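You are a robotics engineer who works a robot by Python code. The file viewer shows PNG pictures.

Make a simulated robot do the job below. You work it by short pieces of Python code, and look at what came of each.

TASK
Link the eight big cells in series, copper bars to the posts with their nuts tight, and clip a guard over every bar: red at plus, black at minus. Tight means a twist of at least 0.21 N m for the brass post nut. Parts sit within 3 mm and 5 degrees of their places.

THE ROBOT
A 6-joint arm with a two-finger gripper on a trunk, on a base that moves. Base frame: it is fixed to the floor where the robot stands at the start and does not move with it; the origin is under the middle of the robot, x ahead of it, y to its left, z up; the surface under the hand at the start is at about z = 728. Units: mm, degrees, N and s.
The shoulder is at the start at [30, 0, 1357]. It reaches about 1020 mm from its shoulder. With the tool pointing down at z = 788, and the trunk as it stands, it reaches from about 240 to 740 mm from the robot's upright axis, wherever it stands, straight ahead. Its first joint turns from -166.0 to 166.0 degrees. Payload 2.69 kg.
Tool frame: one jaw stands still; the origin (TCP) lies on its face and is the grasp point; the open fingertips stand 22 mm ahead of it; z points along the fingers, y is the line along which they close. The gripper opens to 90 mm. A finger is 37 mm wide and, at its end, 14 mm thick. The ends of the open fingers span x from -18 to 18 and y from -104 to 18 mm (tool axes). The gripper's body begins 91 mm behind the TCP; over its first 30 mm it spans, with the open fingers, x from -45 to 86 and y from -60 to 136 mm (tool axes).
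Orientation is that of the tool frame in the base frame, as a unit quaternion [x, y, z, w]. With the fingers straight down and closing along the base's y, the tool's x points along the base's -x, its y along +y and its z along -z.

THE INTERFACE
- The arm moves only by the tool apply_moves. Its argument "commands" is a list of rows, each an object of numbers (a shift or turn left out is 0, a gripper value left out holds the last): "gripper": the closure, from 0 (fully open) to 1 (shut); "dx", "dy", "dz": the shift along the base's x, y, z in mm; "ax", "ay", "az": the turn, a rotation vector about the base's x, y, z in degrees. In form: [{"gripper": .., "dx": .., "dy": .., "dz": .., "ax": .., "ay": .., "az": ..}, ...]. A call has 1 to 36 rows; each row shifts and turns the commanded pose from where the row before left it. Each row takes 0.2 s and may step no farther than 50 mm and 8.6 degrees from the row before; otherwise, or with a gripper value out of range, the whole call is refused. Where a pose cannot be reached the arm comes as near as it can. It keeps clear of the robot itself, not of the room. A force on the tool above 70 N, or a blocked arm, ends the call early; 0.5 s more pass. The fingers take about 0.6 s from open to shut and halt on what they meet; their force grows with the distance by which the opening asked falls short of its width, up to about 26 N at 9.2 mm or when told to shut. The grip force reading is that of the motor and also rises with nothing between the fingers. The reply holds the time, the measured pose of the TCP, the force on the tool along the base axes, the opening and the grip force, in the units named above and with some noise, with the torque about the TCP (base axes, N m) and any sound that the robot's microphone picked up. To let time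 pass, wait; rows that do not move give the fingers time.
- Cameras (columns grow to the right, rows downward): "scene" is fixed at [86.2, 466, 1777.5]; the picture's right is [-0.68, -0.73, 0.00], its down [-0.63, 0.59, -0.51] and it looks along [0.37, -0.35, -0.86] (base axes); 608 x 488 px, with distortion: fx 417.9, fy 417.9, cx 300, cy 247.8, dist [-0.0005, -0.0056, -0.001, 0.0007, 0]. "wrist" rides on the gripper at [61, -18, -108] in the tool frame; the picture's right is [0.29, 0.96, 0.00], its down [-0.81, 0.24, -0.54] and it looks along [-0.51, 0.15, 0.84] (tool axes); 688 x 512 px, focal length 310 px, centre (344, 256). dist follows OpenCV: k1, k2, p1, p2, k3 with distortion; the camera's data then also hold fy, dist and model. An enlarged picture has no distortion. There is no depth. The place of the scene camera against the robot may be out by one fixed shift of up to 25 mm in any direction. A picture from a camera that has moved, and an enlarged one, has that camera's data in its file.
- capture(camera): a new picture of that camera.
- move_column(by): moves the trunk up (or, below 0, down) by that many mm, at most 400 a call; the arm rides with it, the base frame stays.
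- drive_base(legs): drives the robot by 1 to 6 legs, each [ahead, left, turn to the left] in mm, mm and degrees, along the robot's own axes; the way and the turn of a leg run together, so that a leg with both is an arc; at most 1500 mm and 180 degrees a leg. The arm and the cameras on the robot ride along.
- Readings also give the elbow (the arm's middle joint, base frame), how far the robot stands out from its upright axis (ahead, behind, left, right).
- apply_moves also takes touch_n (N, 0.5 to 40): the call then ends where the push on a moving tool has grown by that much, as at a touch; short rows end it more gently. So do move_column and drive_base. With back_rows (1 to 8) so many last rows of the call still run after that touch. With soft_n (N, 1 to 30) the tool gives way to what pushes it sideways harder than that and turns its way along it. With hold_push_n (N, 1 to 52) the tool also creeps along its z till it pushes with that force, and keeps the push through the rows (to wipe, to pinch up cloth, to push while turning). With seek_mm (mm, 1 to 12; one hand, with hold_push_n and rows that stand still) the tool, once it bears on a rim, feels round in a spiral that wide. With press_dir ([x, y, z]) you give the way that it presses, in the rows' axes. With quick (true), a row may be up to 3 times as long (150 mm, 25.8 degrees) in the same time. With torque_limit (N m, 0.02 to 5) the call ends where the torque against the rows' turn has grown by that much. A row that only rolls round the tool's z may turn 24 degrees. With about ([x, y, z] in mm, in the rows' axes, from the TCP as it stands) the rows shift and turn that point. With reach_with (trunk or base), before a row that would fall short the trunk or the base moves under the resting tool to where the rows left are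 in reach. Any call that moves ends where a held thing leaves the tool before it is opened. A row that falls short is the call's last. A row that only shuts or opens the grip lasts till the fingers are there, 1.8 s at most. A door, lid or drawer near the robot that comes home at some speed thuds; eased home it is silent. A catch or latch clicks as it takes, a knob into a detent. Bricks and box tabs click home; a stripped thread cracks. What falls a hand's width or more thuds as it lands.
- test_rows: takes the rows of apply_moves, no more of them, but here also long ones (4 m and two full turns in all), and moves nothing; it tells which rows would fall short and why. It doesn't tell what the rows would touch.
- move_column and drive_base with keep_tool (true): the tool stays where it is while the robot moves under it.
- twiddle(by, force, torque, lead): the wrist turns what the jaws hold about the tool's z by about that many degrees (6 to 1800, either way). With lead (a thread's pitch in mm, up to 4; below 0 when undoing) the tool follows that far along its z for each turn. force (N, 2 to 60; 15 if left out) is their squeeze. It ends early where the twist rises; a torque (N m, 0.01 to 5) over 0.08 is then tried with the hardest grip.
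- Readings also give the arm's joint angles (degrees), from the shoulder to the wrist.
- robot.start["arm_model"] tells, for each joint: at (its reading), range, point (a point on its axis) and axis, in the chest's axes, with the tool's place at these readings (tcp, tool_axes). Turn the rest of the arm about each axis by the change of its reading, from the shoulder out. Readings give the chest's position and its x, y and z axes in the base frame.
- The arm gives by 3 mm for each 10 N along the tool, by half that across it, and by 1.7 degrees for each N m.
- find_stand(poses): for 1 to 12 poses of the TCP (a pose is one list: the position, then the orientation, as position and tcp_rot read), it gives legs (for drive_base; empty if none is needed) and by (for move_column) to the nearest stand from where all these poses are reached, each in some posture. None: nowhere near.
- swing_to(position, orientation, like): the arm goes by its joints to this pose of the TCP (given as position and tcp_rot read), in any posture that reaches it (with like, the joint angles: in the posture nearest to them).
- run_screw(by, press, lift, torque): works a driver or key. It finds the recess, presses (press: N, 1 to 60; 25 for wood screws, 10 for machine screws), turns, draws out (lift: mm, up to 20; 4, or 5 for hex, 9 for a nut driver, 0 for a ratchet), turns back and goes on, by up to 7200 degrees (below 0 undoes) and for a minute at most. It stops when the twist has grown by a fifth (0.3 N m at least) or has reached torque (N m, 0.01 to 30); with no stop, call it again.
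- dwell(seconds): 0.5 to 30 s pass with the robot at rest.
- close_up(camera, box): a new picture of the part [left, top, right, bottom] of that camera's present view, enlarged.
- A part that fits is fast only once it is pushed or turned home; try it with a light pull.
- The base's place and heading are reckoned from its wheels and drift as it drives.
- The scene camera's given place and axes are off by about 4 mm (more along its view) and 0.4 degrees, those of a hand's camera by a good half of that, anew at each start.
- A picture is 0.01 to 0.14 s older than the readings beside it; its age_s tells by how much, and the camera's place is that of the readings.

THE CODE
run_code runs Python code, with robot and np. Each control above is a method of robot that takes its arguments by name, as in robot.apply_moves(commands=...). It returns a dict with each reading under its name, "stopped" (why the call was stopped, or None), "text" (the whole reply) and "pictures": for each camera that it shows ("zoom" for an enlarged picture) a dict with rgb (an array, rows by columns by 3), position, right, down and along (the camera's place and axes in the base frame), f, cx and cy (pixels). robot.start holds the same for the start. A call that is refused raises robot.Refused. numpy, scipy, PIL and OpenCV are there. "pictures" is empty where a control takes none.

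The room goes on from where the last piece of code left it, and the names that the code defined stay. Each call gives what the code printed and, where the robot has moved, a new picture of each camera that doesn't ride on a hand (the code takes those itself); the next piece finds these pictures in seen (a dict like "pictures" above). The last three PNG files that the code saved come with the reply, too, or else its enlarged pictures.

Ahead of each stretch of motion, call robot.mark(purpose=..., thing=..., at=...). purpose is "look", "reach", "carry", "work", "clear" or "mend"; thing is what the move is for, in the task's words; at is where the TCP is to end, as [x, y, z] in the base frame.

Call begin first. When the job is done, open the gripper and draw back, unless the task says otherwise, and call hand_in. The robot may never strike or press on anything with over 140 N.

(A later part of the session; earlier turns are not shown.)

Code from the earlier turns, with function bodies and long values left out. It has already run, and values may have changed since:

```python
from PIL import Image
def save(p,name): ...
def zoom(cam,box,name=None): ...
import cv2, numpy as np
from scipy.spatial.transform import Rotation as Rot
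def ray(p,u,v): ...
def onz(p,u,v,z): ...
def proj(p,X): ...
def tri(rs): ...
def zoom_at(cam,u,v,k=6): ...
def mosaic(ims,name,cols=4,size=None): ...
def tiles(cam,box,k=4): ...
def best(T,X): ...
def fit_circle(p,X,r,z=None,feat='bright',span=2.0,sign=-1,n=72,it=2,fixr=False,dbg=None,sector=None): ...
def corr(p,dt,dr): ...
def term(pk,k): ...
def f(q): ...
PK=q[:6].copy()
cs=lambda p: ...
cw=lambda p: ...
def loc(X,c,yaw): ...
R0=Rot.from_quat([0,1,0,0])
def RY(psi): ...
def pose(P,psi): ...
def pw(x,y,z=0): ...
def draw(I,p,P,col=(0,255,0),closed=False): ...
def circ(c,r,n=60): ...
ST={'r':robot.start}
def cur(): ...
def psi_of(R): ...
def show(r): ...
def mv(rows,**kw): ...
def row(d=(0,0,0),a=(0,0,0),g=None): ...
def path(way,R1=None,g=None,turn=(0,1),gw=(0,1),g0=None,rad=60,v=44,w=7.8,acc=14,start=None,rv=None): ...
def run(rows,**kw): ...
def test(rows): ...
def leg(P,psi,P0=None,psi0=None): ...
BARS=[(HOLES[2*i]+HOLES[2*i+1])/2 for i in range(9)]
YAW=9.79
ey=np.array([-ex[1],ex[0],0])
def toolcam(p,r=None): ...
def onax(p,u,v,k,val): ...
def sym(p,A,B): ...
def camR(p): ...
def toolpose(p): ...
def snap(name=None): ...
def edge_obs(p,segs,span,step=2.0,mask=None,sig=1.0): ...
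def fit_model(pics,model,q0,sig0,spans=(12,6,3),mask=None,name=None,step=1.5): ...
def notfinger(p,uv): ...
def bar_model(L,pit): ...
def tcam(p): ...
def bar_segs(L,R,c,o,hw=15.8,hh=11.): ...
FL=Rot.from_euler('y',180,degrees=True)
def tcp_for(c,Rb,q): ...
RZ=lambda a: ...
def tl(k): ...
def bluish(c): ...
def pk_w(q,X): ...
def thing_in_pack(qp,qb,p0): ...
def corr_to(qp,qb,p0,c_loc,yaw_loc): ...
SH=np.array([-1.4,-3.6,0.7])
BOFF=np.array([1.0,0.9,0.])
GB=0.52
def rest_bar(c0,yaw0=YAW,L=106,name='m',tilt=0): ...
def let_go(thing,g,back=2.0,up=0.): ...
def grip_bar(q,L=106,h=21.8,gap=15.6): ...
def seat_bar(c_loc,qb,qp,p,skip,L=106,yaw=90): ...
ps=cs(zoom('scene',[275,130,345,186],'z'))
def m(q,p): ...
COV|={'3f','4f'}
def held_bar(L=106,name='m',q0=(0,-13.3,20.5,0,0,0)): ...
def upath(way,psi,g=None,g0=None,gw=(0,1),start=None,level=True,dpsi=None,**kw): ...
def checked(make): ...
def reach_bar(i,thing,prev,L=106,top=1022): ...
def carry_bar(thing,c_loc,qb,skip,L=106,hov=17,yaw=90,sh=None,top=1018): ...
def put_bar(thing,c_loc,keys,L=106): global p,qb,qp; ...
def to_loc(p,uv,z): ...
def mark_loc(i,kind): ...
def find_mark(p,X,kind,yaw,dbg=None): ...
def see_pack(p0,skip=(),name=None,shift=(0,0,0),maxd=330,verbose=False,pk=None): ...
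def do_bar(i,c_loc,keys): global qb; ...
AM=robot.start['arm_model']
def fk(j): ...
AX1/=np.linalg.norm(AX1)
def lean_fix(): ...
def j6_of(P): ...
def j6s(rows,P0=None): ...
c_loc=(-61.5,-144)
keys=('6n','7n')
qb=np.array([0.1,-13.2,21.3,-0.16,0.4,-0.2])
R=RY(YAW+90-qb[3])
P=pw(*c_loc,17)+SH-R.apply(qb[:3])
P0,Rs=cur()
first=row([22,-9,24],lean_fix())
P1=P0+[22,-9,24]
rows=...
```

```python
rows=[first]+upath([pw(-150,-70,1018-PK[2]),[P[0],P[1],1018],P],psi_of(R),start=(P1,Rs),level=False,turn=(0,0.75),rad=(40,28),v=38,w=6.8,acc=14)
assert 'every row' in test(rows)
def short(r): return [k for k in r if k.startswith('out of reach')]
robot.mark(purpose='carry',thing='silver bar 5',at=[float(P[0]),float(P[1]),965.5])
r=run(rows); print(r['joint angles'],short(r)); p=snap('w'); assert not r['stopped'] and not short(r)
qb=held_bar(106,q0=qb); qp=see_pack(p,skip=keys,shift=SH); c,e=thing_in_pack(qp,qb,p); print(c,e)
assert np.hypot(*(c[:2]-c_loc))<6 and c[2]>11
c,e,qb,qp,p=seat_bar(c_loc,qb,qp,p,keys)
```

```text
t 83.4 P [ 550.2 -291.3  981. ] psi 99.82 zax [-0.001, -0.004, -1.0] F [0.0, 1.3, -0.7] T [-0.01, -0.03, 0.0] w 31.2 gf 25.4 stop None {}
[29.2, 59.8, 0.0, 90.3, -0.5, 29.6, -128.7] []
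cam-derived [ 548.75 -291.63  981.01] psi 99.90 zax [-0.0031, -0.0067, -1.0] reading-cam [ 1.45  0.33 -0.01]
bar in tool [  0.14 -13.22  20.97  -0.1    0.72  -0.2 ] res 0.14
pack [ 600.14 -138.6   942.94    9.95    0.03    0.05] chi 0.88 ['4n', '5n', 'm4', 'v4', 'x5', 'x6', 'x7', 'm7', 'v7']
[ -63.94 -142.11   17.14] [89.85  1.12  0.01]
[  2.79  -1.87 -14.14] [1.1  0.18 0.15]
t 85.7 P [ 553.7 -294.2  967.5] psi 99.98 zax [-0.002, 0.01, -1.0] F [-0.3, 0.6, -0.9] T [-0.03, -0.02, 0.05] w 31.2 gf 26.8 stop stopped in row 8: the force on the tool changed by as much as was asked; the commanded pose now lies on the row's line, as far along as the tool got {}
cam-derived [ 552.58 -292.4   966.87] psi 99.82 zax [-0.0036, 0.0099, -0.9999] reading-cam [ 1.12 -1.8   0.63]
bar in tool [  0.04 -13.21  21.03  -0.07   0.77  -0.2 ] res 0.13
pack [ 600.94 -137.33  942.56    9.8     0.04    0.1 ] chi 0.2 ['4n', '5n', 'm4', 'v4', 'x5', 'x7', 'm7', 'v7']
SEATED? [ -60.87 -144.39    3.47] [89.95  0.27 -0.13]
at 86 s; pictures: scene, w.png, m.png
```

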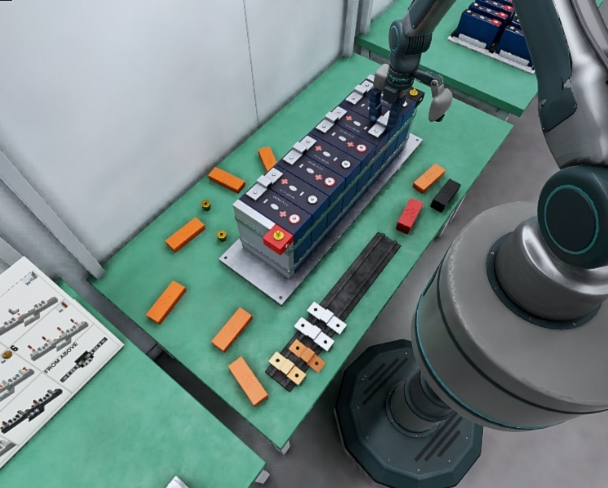

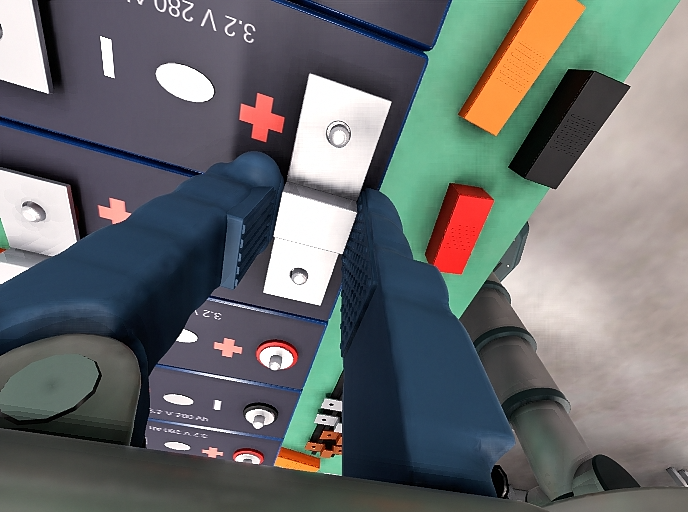

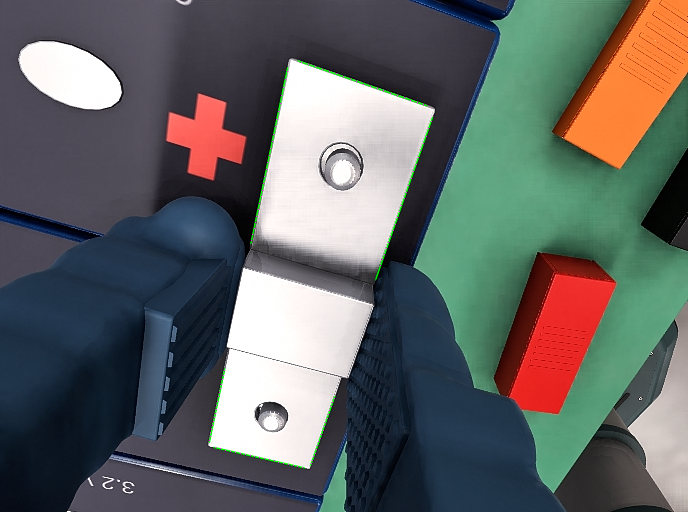

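```python
COV|={'6n','7n'}
def plan(way,psi,turn,rad,vs=(46,44,42,40,38,36),w=7.6,acc=12,start=None,level=True,**kw):
    P0,Rs=start if start is not None else cur(); C=[]; lf=lean_fix()
    for v in vs:
        for ac in(acc,acc*0.85,acc*1.2):
            for t0,t1 in((0,0),(0.04,0),(0,-0.04),(0.08,0.02),(0.04,0.04),(-0.03,-0.03),(0.12,0.04)):
                tn=(max(0.0,turn[0]+t0),min(0.98,turn[1]+t1))
                rows=upath(way,psi,turn=tn,rad=rad,v=v,w=w,acc=ac,start=(P0,Rs),level=False,**kw)
                j=j6s(rows,P0)[:-1]; cross=(np.sign(j).min()!=np.sign(j).max())
                m=np.abs(j).min() if cross else 9
                C.append((min(m,2.2)-0.06*len(rows)-0.5*(abs(t0)+abs(t1)),m,rows))
    C.sort(key=lambda c:-c[0])
    for sc_,m,rows in C[:8]:
        if level and np.linalg.norm(lf)>0.35:
            for r_ in rows[:3]: r_['ax']+=float(lf[0]/3); r_['ay']+=float(lf[1]/3)
        t=test(rows[:36])
        if 'every row' in t: print('rows',len(rows),'j6 margin %.1f'%m); return rows
        print('retry',round(m,1),t[:110])
    raise RuntimeError(t)
def go(rows,**kw):
    r=run(rows,**kw); assert not r['stopped'] and not short(r),r['text']; return r
def reach_bar(i,thing,prev,L=106,top=1022,zh=773,off=None,tilt=0):
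    rows=let_go(prev,GB); rows+=[row((0,0,8))]
    r=mv(rows); P0,Rs=cur()
    tgt=BARS[i]+BOFF+16*ey; tgt[2]=zh
    robot.mark(purpose='reach',thing=thing,at=[float(tgt[0]),float(tgt[1]),755.5])
    l0=loc(P0,PK[:3],YAW); l1=loc(tgt,PK[:3],YAW)
    way=[[P0[0],P0[1],top],pw(-130,l0[1]+0.2*(l1[1]-l0[1]),top-PK[2]),[tgt[0],tgt[1],top-40],tgt]
    go(plan(way,YAW,(0.06,0.62),(30,50,90))); snap()
    return rest_bar(BARS[i]+BOFF,L=L,tilt=tilt)
def carry_bar(thing,c_loc,qb,skip,L=106,hov=17,yaw=90,sh=None,top=1018):
    sh=SH if sh is None else sh
    R=RY(YAW+yaw-qb[3]); P=pw(*c_loc,hov)+sh-R.apply(qb[:3]); P0,_=cur(); l0=loc(P0,PK[:3],YAW); l1=loc(P,PK[:3],YAW)
    robot.mark(purpose='carry',thing=thing,at=[float(P[0]),float(P[1]),965.5])
    way=[[P0[0],P0[1],top-40],pw(-150,l1[1]+0.25*(l0[1]-l1[1]),top-PK[2]),[P[0],P[1],top],P]
    go(plan(way,psi_of(R),(0.2,0.88),(90,50,26),vs=(44,42,40,38,36),w=7.2,acc=11)); p=snap('w')
    qb=held_bar(L,q0=qb); qp=see_pack(p,skip=skip,shift=sh); print('in pack',thing_in_pack(qp,qb,p)); return qb,qp,p
print(do_bar(5,(-61.5,0),('4n','5n')))
```

```text
t 86.9 P [ 551.  -293.2  974.7] psi 99.98 zax [-0.005, 0.025, -1.0] F [0.2, -0.4, 0.2] T [0.04, -0.02, -0.01] w 43.2 gf 0.1 stop None {}
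rows 22 j6 margin 1.2
t 92.6 P [317.2 170.1 773.3] psi 10.10 zax [-0.006, 0.003, -1.0] F [0.5, -0.5, -0.4] T [0.0, -0.04, -0.03] w 43.2 gf 0.2 stop None {}
cam-derived [317.05 169.82 774.49] psi 9.90 zax [-0.0069, 0.0029, -1.0] reading-cam [ 0.15  0.28 -1.19]
bar at rest [319.26 155.84 734.67   9.81   0.48   0.07] res 0.08
t 94.4 P [317.8 171.  755.1] psi 9.98 zax [0.004, -0.002, -1.0] F [1.0, -0.3, 0.3] T [0.04, -0.04, 0.0] w 30.9 gf 25.7 stop None {}
cam-derived [317.38 171.13 754.76] psi 9.96 zax [0.0038, 0.0013, -1.0] reading-cam [ 0.42 -0.13  0.34]
bar in tool [  0.21 -13.24  20.69   0.42   0.65  -0.2 ] res 0.15
rows 20 j6 margin 0.9
t 99.4 P [ 527.  -152.1  979.8] psi 99.24 zax [0.001, -0.008, -1.0] F [-0.4, -0.2, -0.3] T [0.0, -0.02, 0.0] w 30.9 gf 25.8 stop None {}
cam-derived [ 524.96 -150.14  980.26] psi 99.19 zax [-0.0011, -0.01, -0.9999] reading-cam [ 2.04 -1.96 -0.46]
bar in tool [ -0.   -13.23  20.44   0.46   0.69  -0.2 ] res 0.15
pack [ 600.29 -136.84  942.77    9.85    0.03   -0.01] chi 0.14 ['2n', '3n', 'm2', 'v2', 'x3', 'x5', 'm5', 'v5']
in pack (array([-63.34,  -0.58,  16.98]), array([89.81,  1.24, -0.07]))
[  1.81   0.4  -13.96] [1.21 0.28 0.19]
t 101.7 P [ 527.4 -151.7  968.1] psi 99.25 zax [-0.001, 0.017, -1.0] F [-0.1, -0.9, 1.9] T [-0.09, -0.01, -0.02] w 30.9 gf 25.7 stop stopped in row 8: the force on the tool changed by as much as was asked; the commanded pose now lies on the row's line, as far along as the tool got {}
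cam-derived [ 527.38 -151.28  965.94] psi 99.14 zax [-0.0052, 0.0154, -0.9999] reading-cam [ 0.02 -0.42  2.16]
bar in tool [  0.04 -13.23  20.64   0.45   0.88  -0.2 ] res 0.11
pack [ 600.78 -139.28  941.74    9.82    0.08    0.08] chi 0.25 ['2n', '3n', 'm2', 'v2', 'x3', 'x5', 'm5', 'v5']
SEATED? [-61.19   0.83   3.44] [89.77  0.05 -0.14]
True
at 102 s; pictures: scene, w.png, m.png
```

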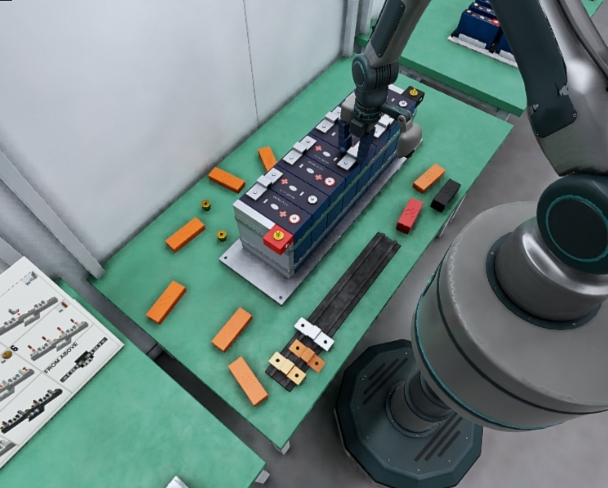

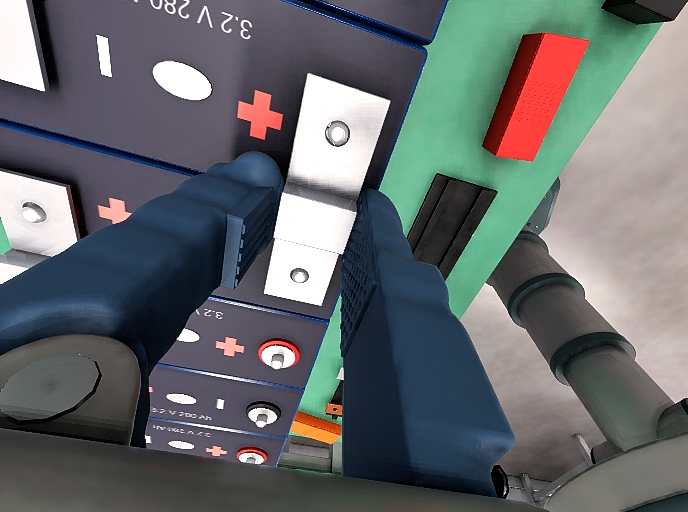

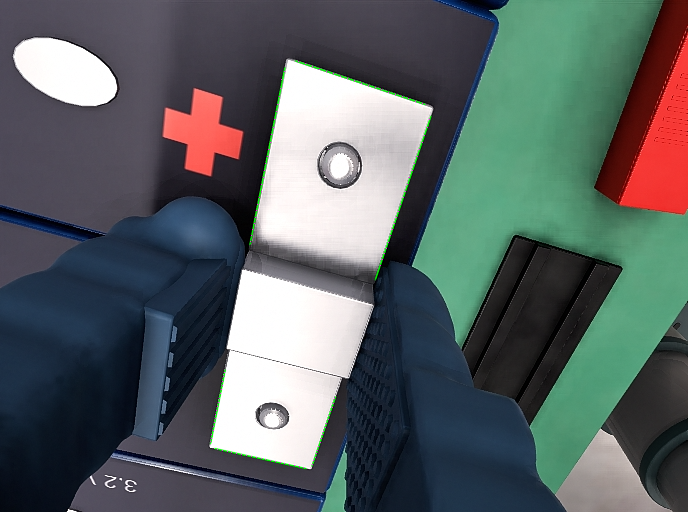

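```python
def grip_bar(q,L=106,h=21.8,gap=15.6):
    Pt,Rt=ST['cam']; Rb=RZ(q[3]); y=Rb.apply([0,1,0])
    tgt=q[:3]+gap*y+[0,0,h]; d=tgt-Pt; a=np.array([0,0,q[3]-psi_of(Rt)])
    mv([row(d*[0.7,0.7,0.45],a*0.7),row(d*[0.3,0.3,0.35],a*0.3),row(d*[0,0,0.2]),row(-1.5*y,g=0.62),row(g=1.0),row(g=1.0)])
    snap(); return held_bar(L)
print(do_bar(6,(-61.5,144),('2n','3n')))
```

```text
t 102.9 P [ 526.9 -150.7  974.3] psi 99.25 zax [-0.001, 0.017, -1.0] F [-0.7, 0.4, 0.8] T [-0.02, 0.0, 0.0] w 43.1 gf 0.0 stop None {}
rows 21 j6 margin 0.7
t 108.1 P [308.5 226.3 773.5] psi 9.98 zax [0.002, 0.0, -1.0] F [-0.7, -0.2, 0.0] T [0.02, 0.02, -0.02] w 43.1 gf 0.2 stop None {}
cam-derived [306.81 226.45 773.02] psi 9.82 zax [-0.0002, 0.001, -1.0] reading-cam [ 1.69 -0.15  0.48]
bar at rest [310.22 210.83 733.51   9.8    0.5    0.02] res 0.13
t 109.7 P [308.1 223.7 755. ] psi 9.98 zax [0.004, 0.002, -1.0] F [0.0, -0.3, 1.1] T [-0.02, 0.01, 0.0] w 31.1 gf 25.6 stop None {}
cam-derived [306.83 224.82 756.23] psi 9.80 zax [0.0017, 0.0046, -1.0] reading-cam [ 1.27 -1.12 -1.23]
bar in tool [ -0.42 -13.23  21.61  -0.01   0.29  -0.2 ] res 0.10
rows 20 j6 margin 0.5
t 114.9 P [503.2 -10.7 982.6] psi 99.57 zax [0.002, -0.004, -1.0] F [-1.5, -0.1, 0.0] T [-0.03, 0.01, 0.01] w 31.1 gf 26.2 stop None {}
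cam-derived [502.54  -9.75 982.29] psi 99.40 zax [-0.0003, -0.0073, -1.0] reading-cam [ 0.66 -0.95  0.31]
bar in tool [ -0.59 -13.22  21.57   0.09   0.52  -0.2 ] res 0.15
pack [ 601.89 -138.34  942.61    9.82    0.04   -0.02] chi 0.13 ['1n', 'x1', 'x3', 'm3', 'v3']
in pack (array([-62.79, 143.98,  18.11]), array([89.67,  0.9 , -0.15]))
[  1.39  -0.17 -15.08] [0.87 0.3  0.33]
t 117.1 P [504.3  -9.8 967.3] psi 100.14 zax [-0.001, 0.008, -1.0] F [0.2, 0.2, -0.1] T [-0.04, -0.04, 0.02] w 31.1 gf 25.8 stop stopped in row 8: the force on the tool changed by as much as was asked; the commanded pose now lies on the row's line, as far along as the tool got {}
cam-derived [503.8   -8.13 968.76] psi 100.01 zax [-0.0007, 0.0059, -1.0] reading-cam [ 0.5  -1.67 -1.46]
bar in tool [ -0.61 -13.22  21.63   0.07   0.49  -0.2 ] res 0.12
pack [ 602.3  -137.1   943.47    9.89    0.04    0.08] chi 0.17 ['1n', 'x1', 'x3', 'm3', 'v3']
SEATED? [-61.66 144.75   3.42] [90.19  0.24 -0.25]
True
at 117 s; pictures: scene, w.png, m.png
```

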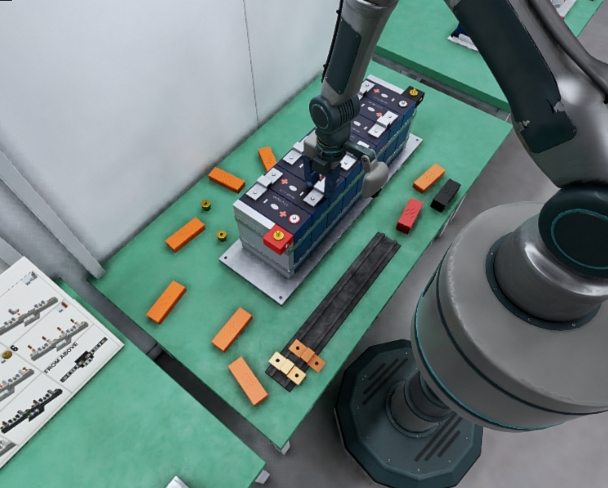

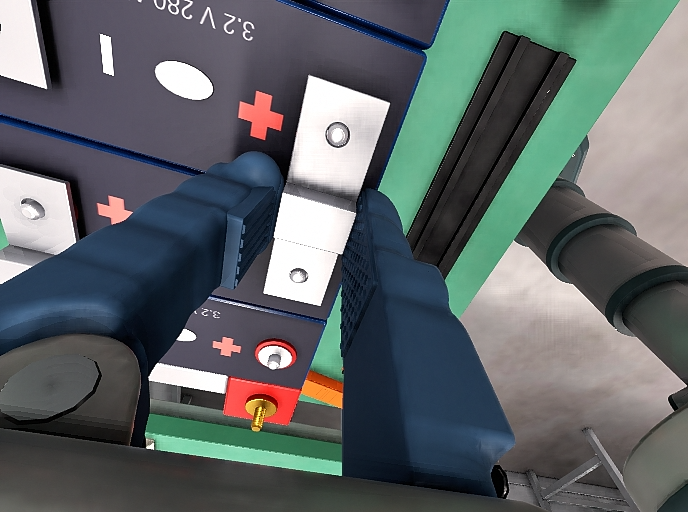

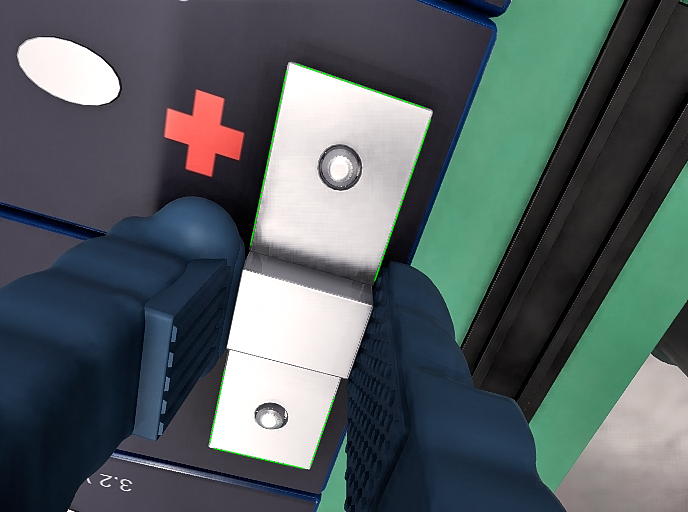

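```python
Xp=pk_w(qp,[-61.5,312,0]); pz=zoom_at('wrist',*proj(p,Xp+[0,0,6]),6); I=pz['rgb'].copy()
for h,r_,col in((0,12,(255,0,255)),(0,4,(0,0,255)),(16,3,(0,255,0)),(18,3,(0,255,255))): draw(I,pz,circ(Xp+[0,0,h],r_),col)
Image.fromarray(I).save('z.png')
TILT=-7.1
rows=let_go('silver bar 7',GB)+[row((0,0,8))]; r=mv(rows); P0,Rs=cur()
Rb=Rot.from_euler('ZY',[YAW,TILT],degrees=True); c0=BARS[7]+BOFF
tgt=c0+Rb.apply([0,16,42]); robot.mark(purpose='reach',thing='copper bar for plus',at=[float(x) for x in c0+Rb.apply([0,15,26])])
l0=loc(P0,PK[:3],YAW); l1=loc(tgt,PK[:3],YAW); top=1022; pre=c0+Rb.apply([0,16,240])
way=[[P0[0],P0[1],top],pw(-130,l0[1]+0.2*(l1[1]-l0[1]),top-PK[2]),[tgt[0],tgt[1],top-40],tgt]
rows=plan(way,YAW,(0.06,0.62),(30,50,90)); j=j6s(rows); print(j)
k=[i for i in range(len(rows)) if j[i]<-3][0]+1; n=len(rows)-1-k; print(k,n)
for r_ in rows[k:k+n]: r_['ax']+=float(ey[0]*TILT/n); r_['ay']+=float(ey[1]*TILT/n)
t=test(rows); print(t); assert 'every' in t
go(rows); snap('w')
q,res=rest_bar(c0,L=94,tilt=TILT); Rb=Rot.from_euler('ZYX',q[3:6],degrees=True); print(Rb.inv().apply(ST['cam'][0]-q[:3]))
```

```text
t 118.3 P [501.9  -9.8 975.7] psi 100.14 zax [-0.007, 0.014, -1.0] F [-0.7, 0.1, 0.2] T [0.03, 0.0, -0.04] w 43.2 gf 0.0 stop None {}
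rows 21 j6 margin 0.4
[ 13.52  15.14  13.51  10.7    8.5    6.67   5.1    3.73   2.49   1.39   0.41  -0.41  -1.06  -1.96  -4.1   -7.07  -9.78 -11.37 -12.16 -12.5  -12.62]
15 5
every row is in reach
t 123.6 P [273.6 277.2 770. ] psi 9.88 zax [0.114, 0.02, -0.993] F [-0.6, -0.7, -0.2] T [0.0, 0.01, -0.01] w 43.2 gf 0.1 stop None {}
cam-derived [273.28 276.46 771.8 ] psi 9.72 zax [0.1148, 0.0185, -0.9932] reading-cam [ 0.32  0.74 -1.8 ]
bar at rest [281.69 261.49 729.39   9.8   -6.9   -0.01] res 0.09
[-0.61 16.19 42.79]
at 124 s; pictures: scene, z.png, w.png, m.png
```

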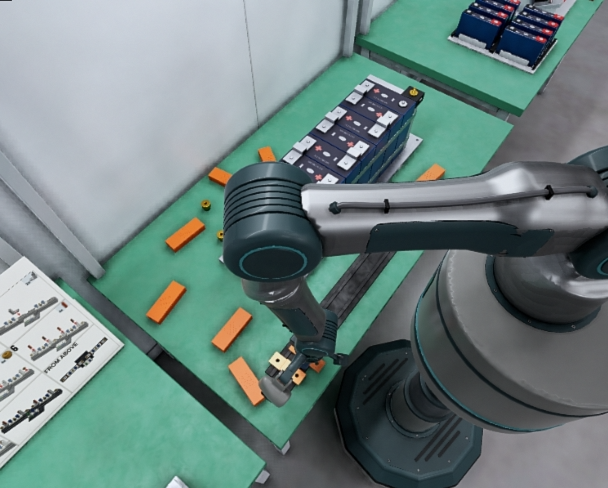

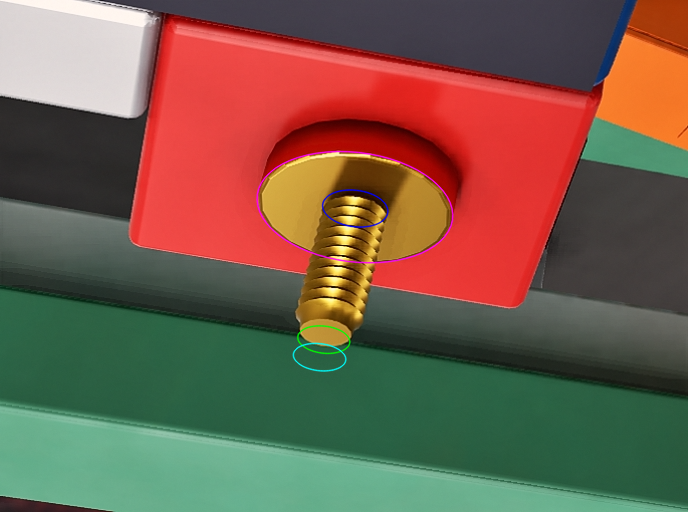

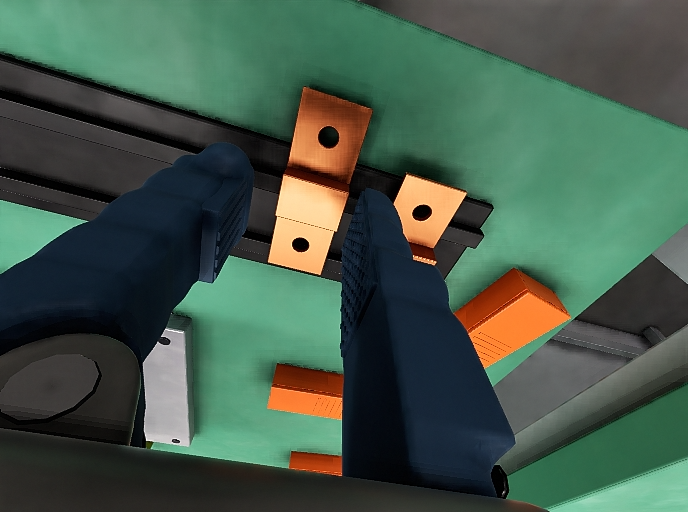

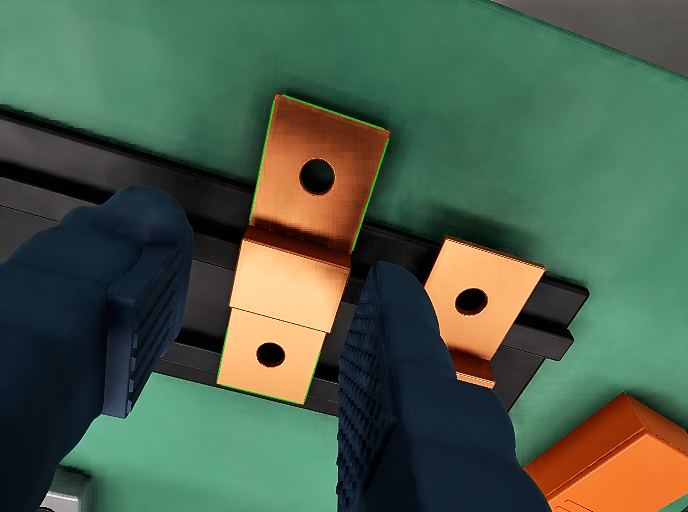

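```python
Pt,Rt=ST['cam']; n_=Rb.apply([0,0,1]); y=Rb.apply([0,1,0])
d=q[:3]+Rb.apply([0,15.6,42.79])-Pt
mv([row(d-5*n_),row(-4*n_),row(-3*n_),row(-2*n_),row(-1.5*n_),row(-1.5*n_),row(-1.2*n_),row(-1.2*n_),row(-1.2*n_)],touch_n=2.5); snap()
mv([row(-1.5*y,g=0.62),row(g=1.0),row(g=1.0)]); snap('w')
qb=held_bar(94,q0=(0,-13.3,25.5,0,0,0))
```

```text
t 125.8 P [276.9 278.1 753.4] psi 9.77 zax [0.114, 0.02, -0.993] F [0.2, -0.2, 0.7] T [0.02, -0.02, 0.02] w 43.2 gf 0.0 stop stopped in row 9: the force on the tool changed by as much as was asked; the commanded pose now lies on the row's line, as far along as the tool got {}
cam-derived [275.33 277.74 754.16] psi 9.68 zax [0.1131, 0.0177, -0.9934] reading-cam [ 1.57  0.36 -0.76]
t 126.9 P [275.9 274.1 754.8] psi 9.78 zax [0.121, 0.016, -0.993] F [-0.7, 0.3, 2.7] T [0.03, -0.01, 0.0] w 0.2 gf 13.1 stop None {}
cam-derived [275.05 274.61 755.12] psi 9.72 zax [0.1184, 0.0171, -0.9928] reading-cam [ 0.85 -0.51 -0.32]
bar in tool [ -0.25 -13.89  25.83   0.54  -0.    -0.2 ] res 0.09
at 127 s; pictures: scene, w.png, m.png
```

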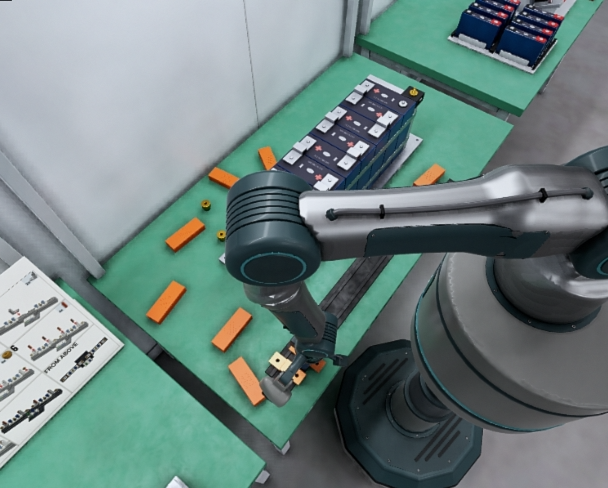

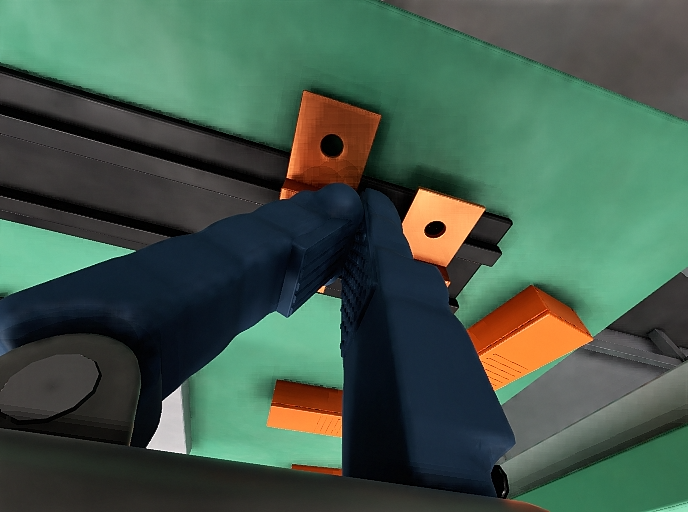

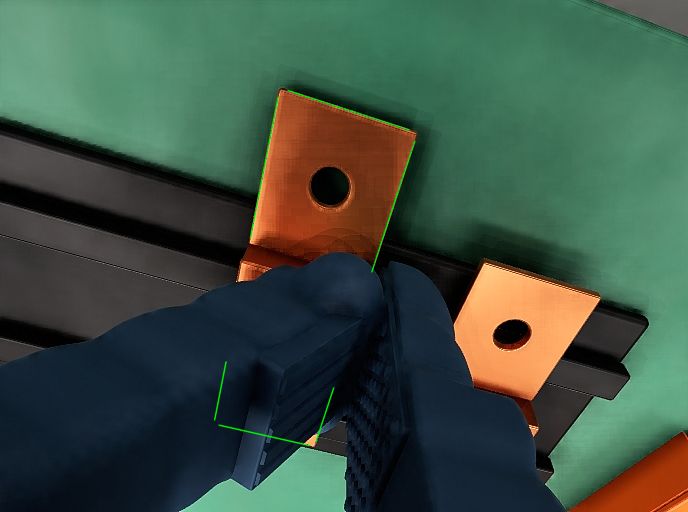

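```python
print(ST['r']['text'])
s1=zoom('scene',[255,325,355,405],'f2')
f0=zoom('wrist',[250,140,430,330])
# mishap picture (closed fingers, seen nearly along the tool's x) with a grid in the tool's y-z plane
Pm=np.array([624.78,-58.44,1023.13])-SH; Rm=Rot.from_quat([0.757,-0.653,-0.01,0.004])
I=cv2.resize(np.clip(ps['rgb'][:200,120:440]*2.0,0,255).astype(np.uint8),None,fx=3,fy=3,interpolation=cv2.INTER_CUBIC)
p3=dict(ps); p3['f']=ps['f']*3; p3['cx']=(ps['cx']-120)*3+1; p3['cy']=ps['cy']*3+1
for z in(0,10,20): draw(I,p3,Pm+Rm.apply([[-18,-30,z],[-18,20,z]]),(255,255,0))
for y_ in(-20,-10,0,10): draw(I,p3,Pm+Rm.apply([[-18,y_,-10],[-18,y_,25]]),(255,0,0))
Image.fromarray(I).save('z.png')
Image.fromarray(cv2.resize(np.clip(f0['rgb']*2.2,0,255).astype(np.uint8),None,fx=1.5,fy=1.5,interpolation=cv2.INTER_CUBIC)).save('m.png')
```

```text
t: 126.9
position: [275.9, 274.1, 754.8]
tcp_rot: [-0.085, 0.995, 0.003, 0.061]
wrist_force: [-0.7, 0.3, 2.7]
mean force: [-0.76, -0.95, 1.91]
wrist_torque: [0.03, -0.01, 0.0]
grip_width: 0.2
gripper_force: 13.1
joint angles: [-51.3, 83.5, 0.0, 112.3, 13.1, -21.6, 29.0]
elbow: [284.7, 317.8, 1364.2]
joints allow a turn about the tool's z of: [140.0, -200.0]
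trunk travel left (down, up): [-425.0, 115.0]
robot x, y, heading: [-1.2, 0.1, -0.1]
stands out: [367.0, 270.0, 422.0, 270.0]
chest position: [3.0, 2.3, 1356.2]
chest axes: [[1.0, 0.0, -0.0021], [0.0, 1.0, -0.0021], [0.0021, 0.0021, 1.0]]
at 127 s; pictures: f2.png, z.png, m.png
```

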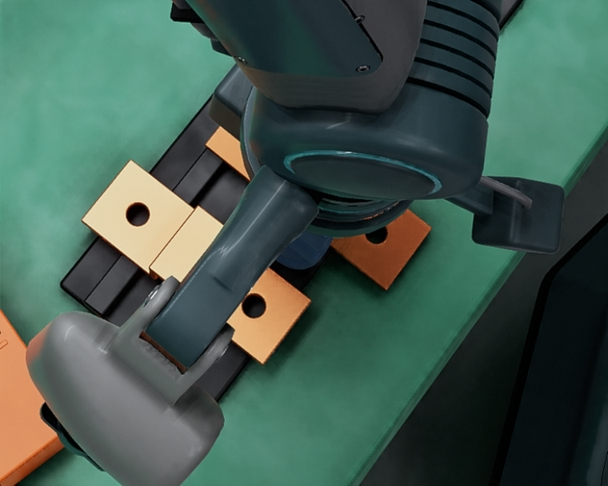

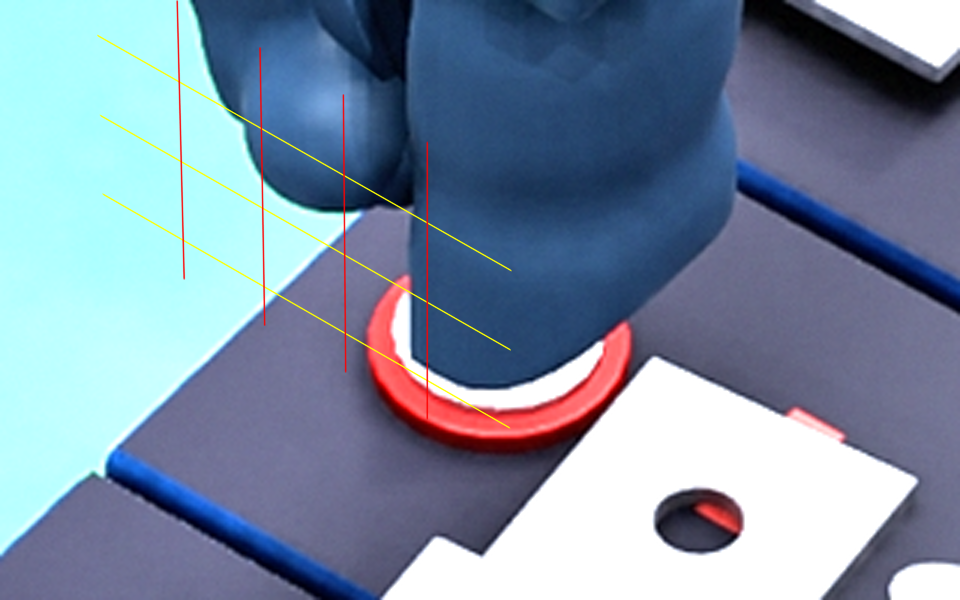

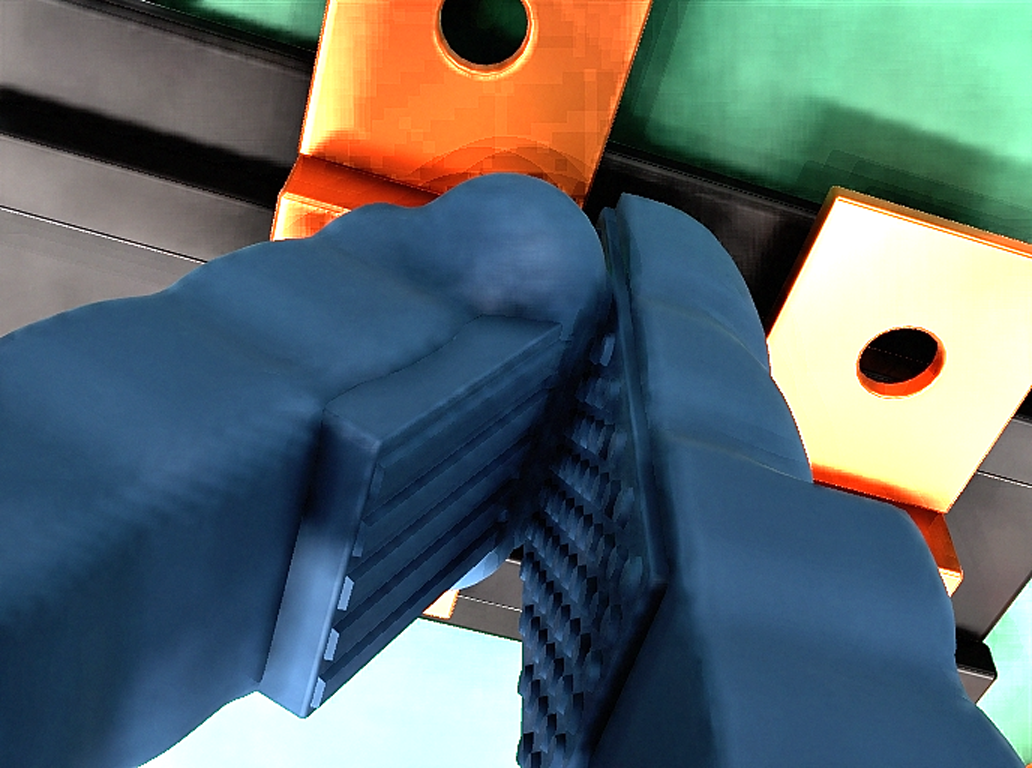

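```python
Pt,Rt=ST['cam']
cb=Pt+Rt.apply(qb[:3]); Rb=Rt*FL*Rot.from_euler('ZYX',[qb[3],qb[4],0],degrees=True); print(cb,Rb.as_euler('ZYX',degrees=True))
Rb=Rot.from_euler('ZY',[Rb.as_euler('ZYX',degrees=True)[0],-7.0],degrees=True); n_=Rb.apply([0,0,1]); y=Rb.apply([0,1,0])
TH=10.5; TIP=np.array([0,2.5,24.3])
Rg=Rb*Rot.from_euler('x',TH,degrees=True)*R0
Pg=cb+Rb.apply([0,19.6,2+7])-Rg.apply(TIP)
robot.mark(purpose='mend',thing='copper bar for plus',at=[float(x) for x in Pg-7*n_])
d=Pg-Pt; a=(Rg*Rt.inv()).as_rotvec(degrees=True); print(d,a)
rows=[row(6*n_+2*y),row(g=0.585),row((d-6*n_-2*y)*0.3,a*0.3),row((d-6*n_-2*y)*0.45,a*0.45),row((d-6*n_-2*y)*0.25,a*0.25)]
print(test(rows)); go(rows); p=snap('w'); print(ST['r']['joint angles'])
def rest_bar2(c0,e0,L=94,name='m'):
    p=zoom('wrist',[210,30,480,340])
    def m(q,p):
        R=Rot.from_euler('ZYX',q[3:6],degrees=True); c=np.array(q[:3]); return bar_segs(L,R,c,R.inv().apply(p['position']-c))
    q,res=fit_model([p],m,[*c0,*e0],[3,3,2,2,0.5,0.2],spans=(22,12,6,3,2),mask=notfinger,name=name)
    print('bar at rest',q,'res %.2f'%res); return q,res
q,res=rest_bar2(cb,Rb.as_euler('ZYX',degrees=True)); Pt,Rt=ST['cam']; print('tip in bar',Rb.inv().apply(Pt+Rt.apply(TIP)-q[:3]),(Rb.inv()*Rt*R0.inv()).as_euler('ZYX',degrees=True))
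```

```text
[280.7  261.41 729.55] [10.26 -6.87 -0.24]
[-0.51 -1.4   6.63] [10.46  1.71  1.83]
every row is in reach
t 128.8 P [274.9 274.3 761. ] psi 10.09 zax [0.085, 0.204, -0.975] F [0.3, 1.3, -0.3] T [-0.03, -0.01, 0.01] w 36.8 gf 0.0 stop None {}
cam-derived [273.99 273.91 761.72] psi 9.94 zax [0.0821, 0.2027, -0.9758] reading-cam [ 0.91  0.39 -0.72]
[-45.0, 84.0, 0.0, 116.2, -9.0, -32.5, 42.4]
bar at rest [280.61 261.8  729.46  10.19  -7.17  -0.01] res 0.09
tip in bar [-0.45 20.04  9.13] [-0.32  0.23 10.65]
at 129 s; pictures: scene, w.png, m.png
```

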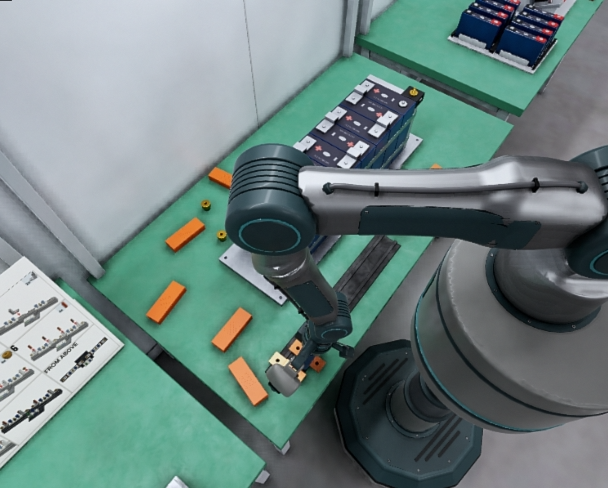

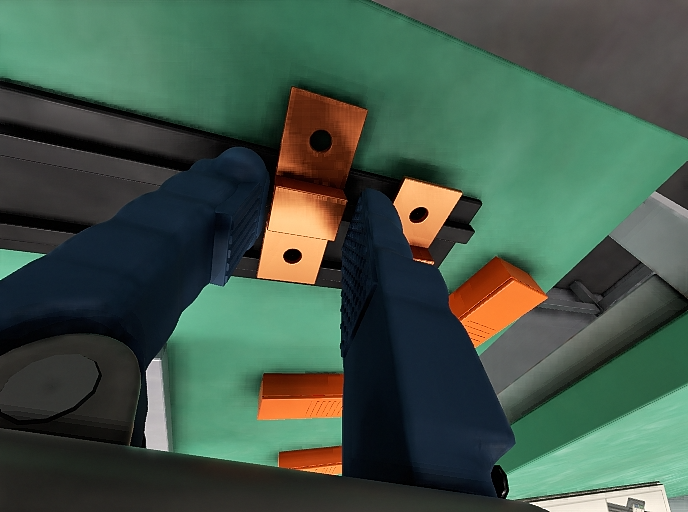

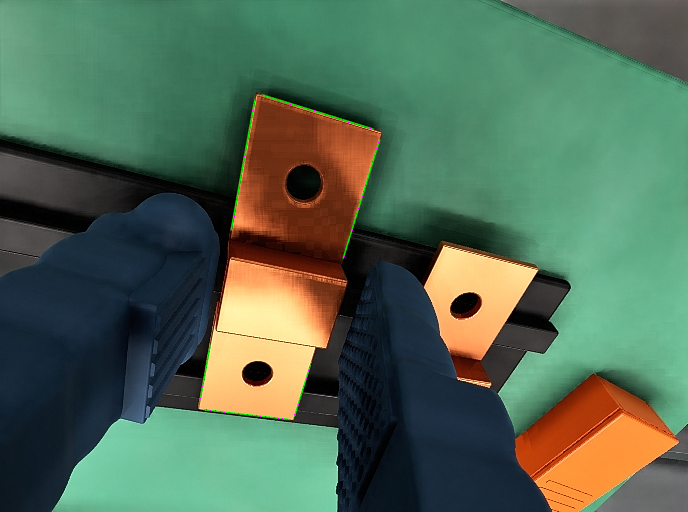

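```python
mv([row(-0.7*y-2*n_),row(-2*n_),row(-1.5*n_),row(-1.2*n_),row(-1.2*n_),row(-1.0*n_),row(-1.0*n_)],touch_n=2.5); snap()
q,res=rest_bar2(q[:3],q[3:6]); Pt,Rt=ST['cam']; print('tip in bar',Rb.inv().apply(Pt+Rt.apply(TIP)-q[:3]))
mv([row(-1.0*y,g=0.68),row(g=1.0),row(g=1.0)]); snap('w')
def held_bar(L=106,name='m',q0=(0,-13.3,20.5,0,0,-0.2),rs=0.08):
    p=tcam(zoom('wrist',[210,40,470,330]))
    def m(q,p):
        R=FL*Rot.from_euler('ZYX',q[3:6],degrees=True); c=np.array(q[:3]); return bar_segs(L,R,c,R.inv().apply(p['position']-c))
    q,res=fit_model([p],m,np.array(q0,float),[3,3,3,3,3,rs],spans=(22,12,6,3,2),mask=notfinger,name=name)
    print('bar in tool',q,'res %.2f'%res); return q
Pt,Rt=ST['cam']; q0=[*Rt.inv().apply(q[:3]-Pt),*(FL.inv()*Rt.inv()*Rb).as_euler('ZYX',degrees=True)]; print(np.array(q0))
qb=held_bar(94,q0=q0,rs=4)
```

```text
t 130.1 P [276.1 270.9 759.3] psi 10.08 zax [0.085, 0.203, -0.975] F [0.0, -0.1, 1.7] T [-0.02, -0.02, -0.01] w 36.8 gf 0.1 stop stopped in row 4: the force on the tool changed by as much as was asked; the commanded pose now lies on the row's line, as far along as the tool got {}
cam-derived [277.16 271.75 757.68] psi 10.04 zax [0.0823, 0.2032, -0.9757] reading-cam [-1.06 -0.85  1.62]
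bar at rest [282.16 260.96 728.2   10.29  -7.42  -0.01] res 0.11
tip in bar [ 0.56 18.47  6.21]
t 130.9 P [276.1 270.8 758.1] psi 10.11 zax [0.083, 0.199, -0.976] F [0.5, 0.0, 0.4] T [0.02, 0.0, -0.03] w 30.8 gf 25.9 stop None {}
cam-derived [274.96 271.77 758.52] psi 9.93 zax [0.0807, 0.2025, -0.976] reading-cam [ 1.14 -0.97 -0.42]
[ -1.66 -17.39  27.98   0.38  -0.25 -10.65]
bar in tool [  0.21 -14.92  27.24   0.37  -0.99 -11.49] res 0.16
at 131 s; pictures: scene, w.png, m.png
```

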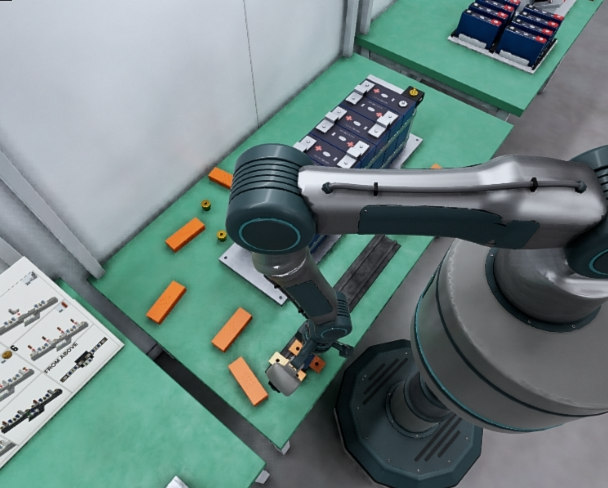

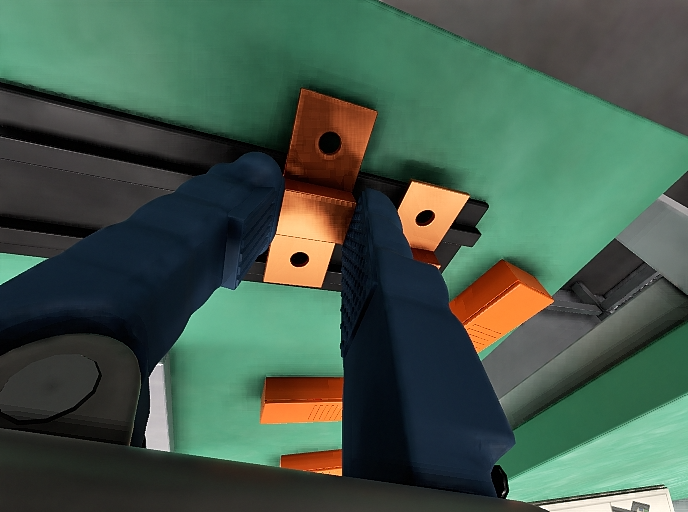

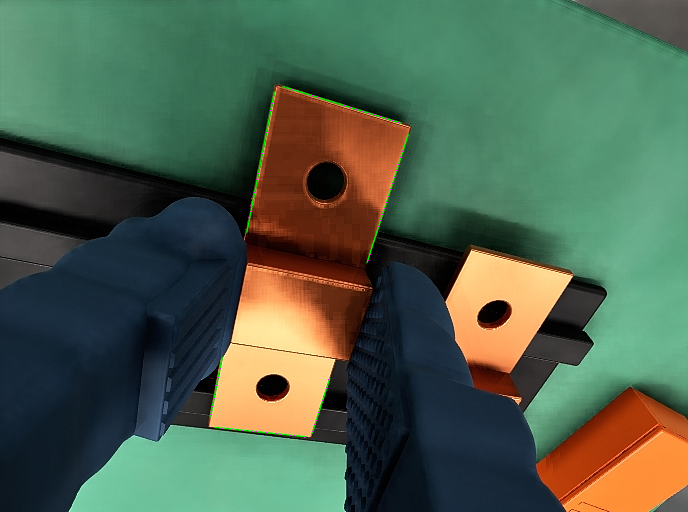

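```python
def split(R):
    """R = tilt * RY(psi)"""
    z=R.apply([0,0,1]); ax=np.cross([0,0,-1.],z); s=np.linalg.norm(ax); t=ax/max(s,1e-9)*np.degrees(np.arcsin(min(s,1)))
    return t,psi_of(Rot.from_rotvec(-t,degrees=True)*R)
def dense(P0,way,rad):
    pts=[np.array(P0,float)]+[np.array(p,float) for p in way]; D=[pts[0]]
    for i in range(1,len(pts)-1):
        a,b,c=pts[i-1],pts[i],pts[i+1]; la,lc=np.linalg.norm(a-b),np.linalg.norm(c-b)
        r_=rad[i-1] if hasattr(rad,'__len__') else rad
        A=b+(a-b)/la*min(r_,la*(0.5 if i>1 else 0.85)); C=b+(c-b)/lc*min(r_,lc*(0.5 if i<len(pts)-2 else 0.85))
        for t in np.linspace(0,1,25): D.append((1-t)**2*A+2*t*(1-t)*b+t*t*C)
    D.append(pts[-1]); D=np.array(D); s=np.r_[0,np.cumsum(np.linalg.norm(np.diff(D,axis=0),axis=1)+1e-9)]
    u=np.linspace(0,1,401); return u,np.stack([np.interp(u*s[-1],s,D[:,k]) for k in range(3)],1),s[-1]
def ease(u,a,b):
    x=np.clip((u-a)/(b-a),0,1); return 0.6*x+0.4*x*x*(3-2*x)
def gpath(way,R1,turn=(0.1,0.9),tin=(0.03,0.25),tout=(0.7,0.95),rad=60,v=42,w=7.6,acc=11,g=None,g0=None,gw=(0.1,0.8),dpsi=None,start=None,t0=None):
    P0,Rs=start if start is not None else cur(); u,X,L=dense(P0,way,rad)
    tm,p0=split(Rs); t0=tm if t0 is None else t0; t1,p1=split(R1)
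    if dpsi is None: dpsi=(p1-p0+180)%360-180
    T=t0[None]*(1-ease(u,*tin))[:,None]+t1[None]*ease(u,*tout)[:,None]
    Q=Rot.from_rotvec(T,degrees=True)*Rot.from_euler('z',(p0+dpsi*ease(u,*turn))[:,None],degrees=True)
    da=np.degrees((Q[1:]*Q[:-1].inv()).magnitude())
    c=np.r_[0,np.cumsum(np.maximum(np.diff(u)*L,da/w*v)+1e-9)]; n=1
    while True:
        k=np.arange(n); st=np.minimum(np.minimum((k+1)*acc,(n-k)*acc*0.75),v)
        if st.sum()>=c[-1]: break
        n+=1
    uu=np.interp(np.r_[0,np.cumsum(st)]*c[-1]/st.sum(),c,u)
    XX=np.stack([np.interp(uu,u,X[:,k]) for k in range(3)],1)
    TT=t0[None]*(1-ease(uu,*tin))[:,None]+t1[None]*ease(uu,*tout)[:,None]
    QQ=Rot.from_rotvec(TT,degrees=True)*Rot.from_euler('z',(p0+dpsi*ease(uu,*turn))[:,None],degrees=True)
    A=(QQ[1:]*QQ[:-1].inv()).as_rotvec(degrees=True); rows=[]
    for i in range(n):
        gg=None if g is None else (g if g0 is None else g0+(g-g0)*np.clip((uu[i+1]-gw[0])/(gw[1]-gw[0]),0,1))
        if g is not None and g0 is None and uu[i+1]<gw[0]: gg=None
        rows.append(row(XX[i+1]-XX[i],A[i],gg))
    return rows,XX,TT
def wrist_ang(P,t):
    """in-plane and sideways angle between forearm and tool"""
    z=Rot.from_rotvec(t,degrees=True).apply([0,0,-1.]); Wc=np.array(P)-238*z
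    c=np.array(ST['r']['chest position']); h=np.radians(ST['r']['robot x, y, heading'][2]); sh=c+27*np.array([np.cos(h),np.sin(h),0])
    rad_=(Wc-sh)*[1,1,0]; rad_/=np.linalg.norm(rad_); lat=np.array([-rad_[1],rad_[0],0])
    return j6_of(Wc-[0,0,238])-np.degrees(np.arcsin(z@rad_)),np.degrees(np.arcsin(z@lat))
def gplan(way,R1,turn=(0.1,0.9),vs=(46,44,42,40,38,36),acc=11,verbose=False,**kw):
    C=[]
    for v in vs:
        for ac in(acc,acc*0.85,acc*1.2):
            for a,b in((0,0),(0.05,0),(0,-0.05),(0.04,0.04),(-0.03,-0.03)):
                rows,XX,TT=gpath(way,R1,turn=(max(0,turn[0]+a),min(0.98,turn[1]+b)),v=v,acc=ac,**kw)
                J=np.array([wrist_ang(x,t) for x,t in zip(XX,TT)]); j=J[:,0]; cross=j.min()<0<j.max()
                m=np.abs(j).min() if cross else 9
                C.append((min(m,2.2)-0.06*len(rows)-0.5*(abs(a)+abs(b)),m,rows,J))
    C.sort(key=lambda c:-c[0])
    for sc_,m,rows,J in C[:8]:
        t=test(rows[:36])
        if 'every row' in t:
            print('rows',len(rows),'j6 margin %.1f'%m)
            if verbose: print(J.T.round(1))
            return rows
        print('retry',round(m,1),t[:150])
    raise RuntimeError(t)
c_loc=(-61.5,282); keys=('1n',)
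P,R=tcp_for(pw(*c_loc,26)+SH,RZ(YAW+90),qb); P0,Rs=cur(); print(P,split(R),loc(P0,PK[:3],YAW))
way=[P0+95*n_,pw(-120,425,965-PK[2]),pw(-70,345,1015-PK[2]),P+[0,0,14],P]
rows=gplan(way,R,turn=(0.2,0.9),tin=(0.05,0.27),tout=(0.58,0.92),rad=(60,50,35,10),acc=9,w=7.0,vs=(42,40,38,36,34),verbose=True)
```

```text
[482.98 127.66 998.93] (array([-2.93, 11.15,  0.  ]), np.float64(99.51827165617794)) [-252.22  455.7  -184.47]
rows 20 j6 margin 1.4
[[-32.1 -32.3 -31.1 -24.1 -13.3  -7.3  -4.2  -1.4   1.4   4.1   6.6   9.1  12.9  16.9  21.2  25.9  30.2  32.8  33.1  32.3  31.7]
 [  4.8   4.8   4.4   2.7   0.7   0.    0.    0.    0.    0.    0.    0.1   0.4   0.8   1.1   1.3   1.2   0.9   0.4   0.1   0.1]]
at 131 s; pictures: scene
```

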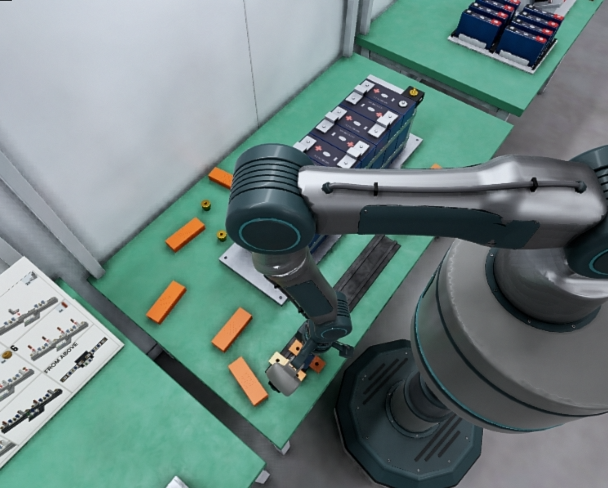

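```python
robot.mark(purpose='carry',thing='copper bar for plus',at=[float(P[0]),float(P[1]),float(P[2]-23)])
go([row(5*n_),row(9*n_),row(6*n_)]); snap(); qb0=qb.copy()
qb=held_bar(94,q0=qb,rs=4)
```

```text
t 132.0 P [274.3 270.5 777.9] psi 10.11 zax [0.083, 0.199, -0.976] F [0.1, -0.5, -1.4] T [0.01, 0.01, 0.01] w 30.8 gf 25.8 stop None {}
cam-derived [272.75 271.04 778.05] psi 9.93 zax [0.0806, 0.2031, -0.9758] reading-cam [ 1.55 -0.54 -0.15]
bar in tool [  0.38 -15.1   26.48   0.41  -0.13 -11.19] res 0.35
at 132 s; pictures: scene, m.png
```

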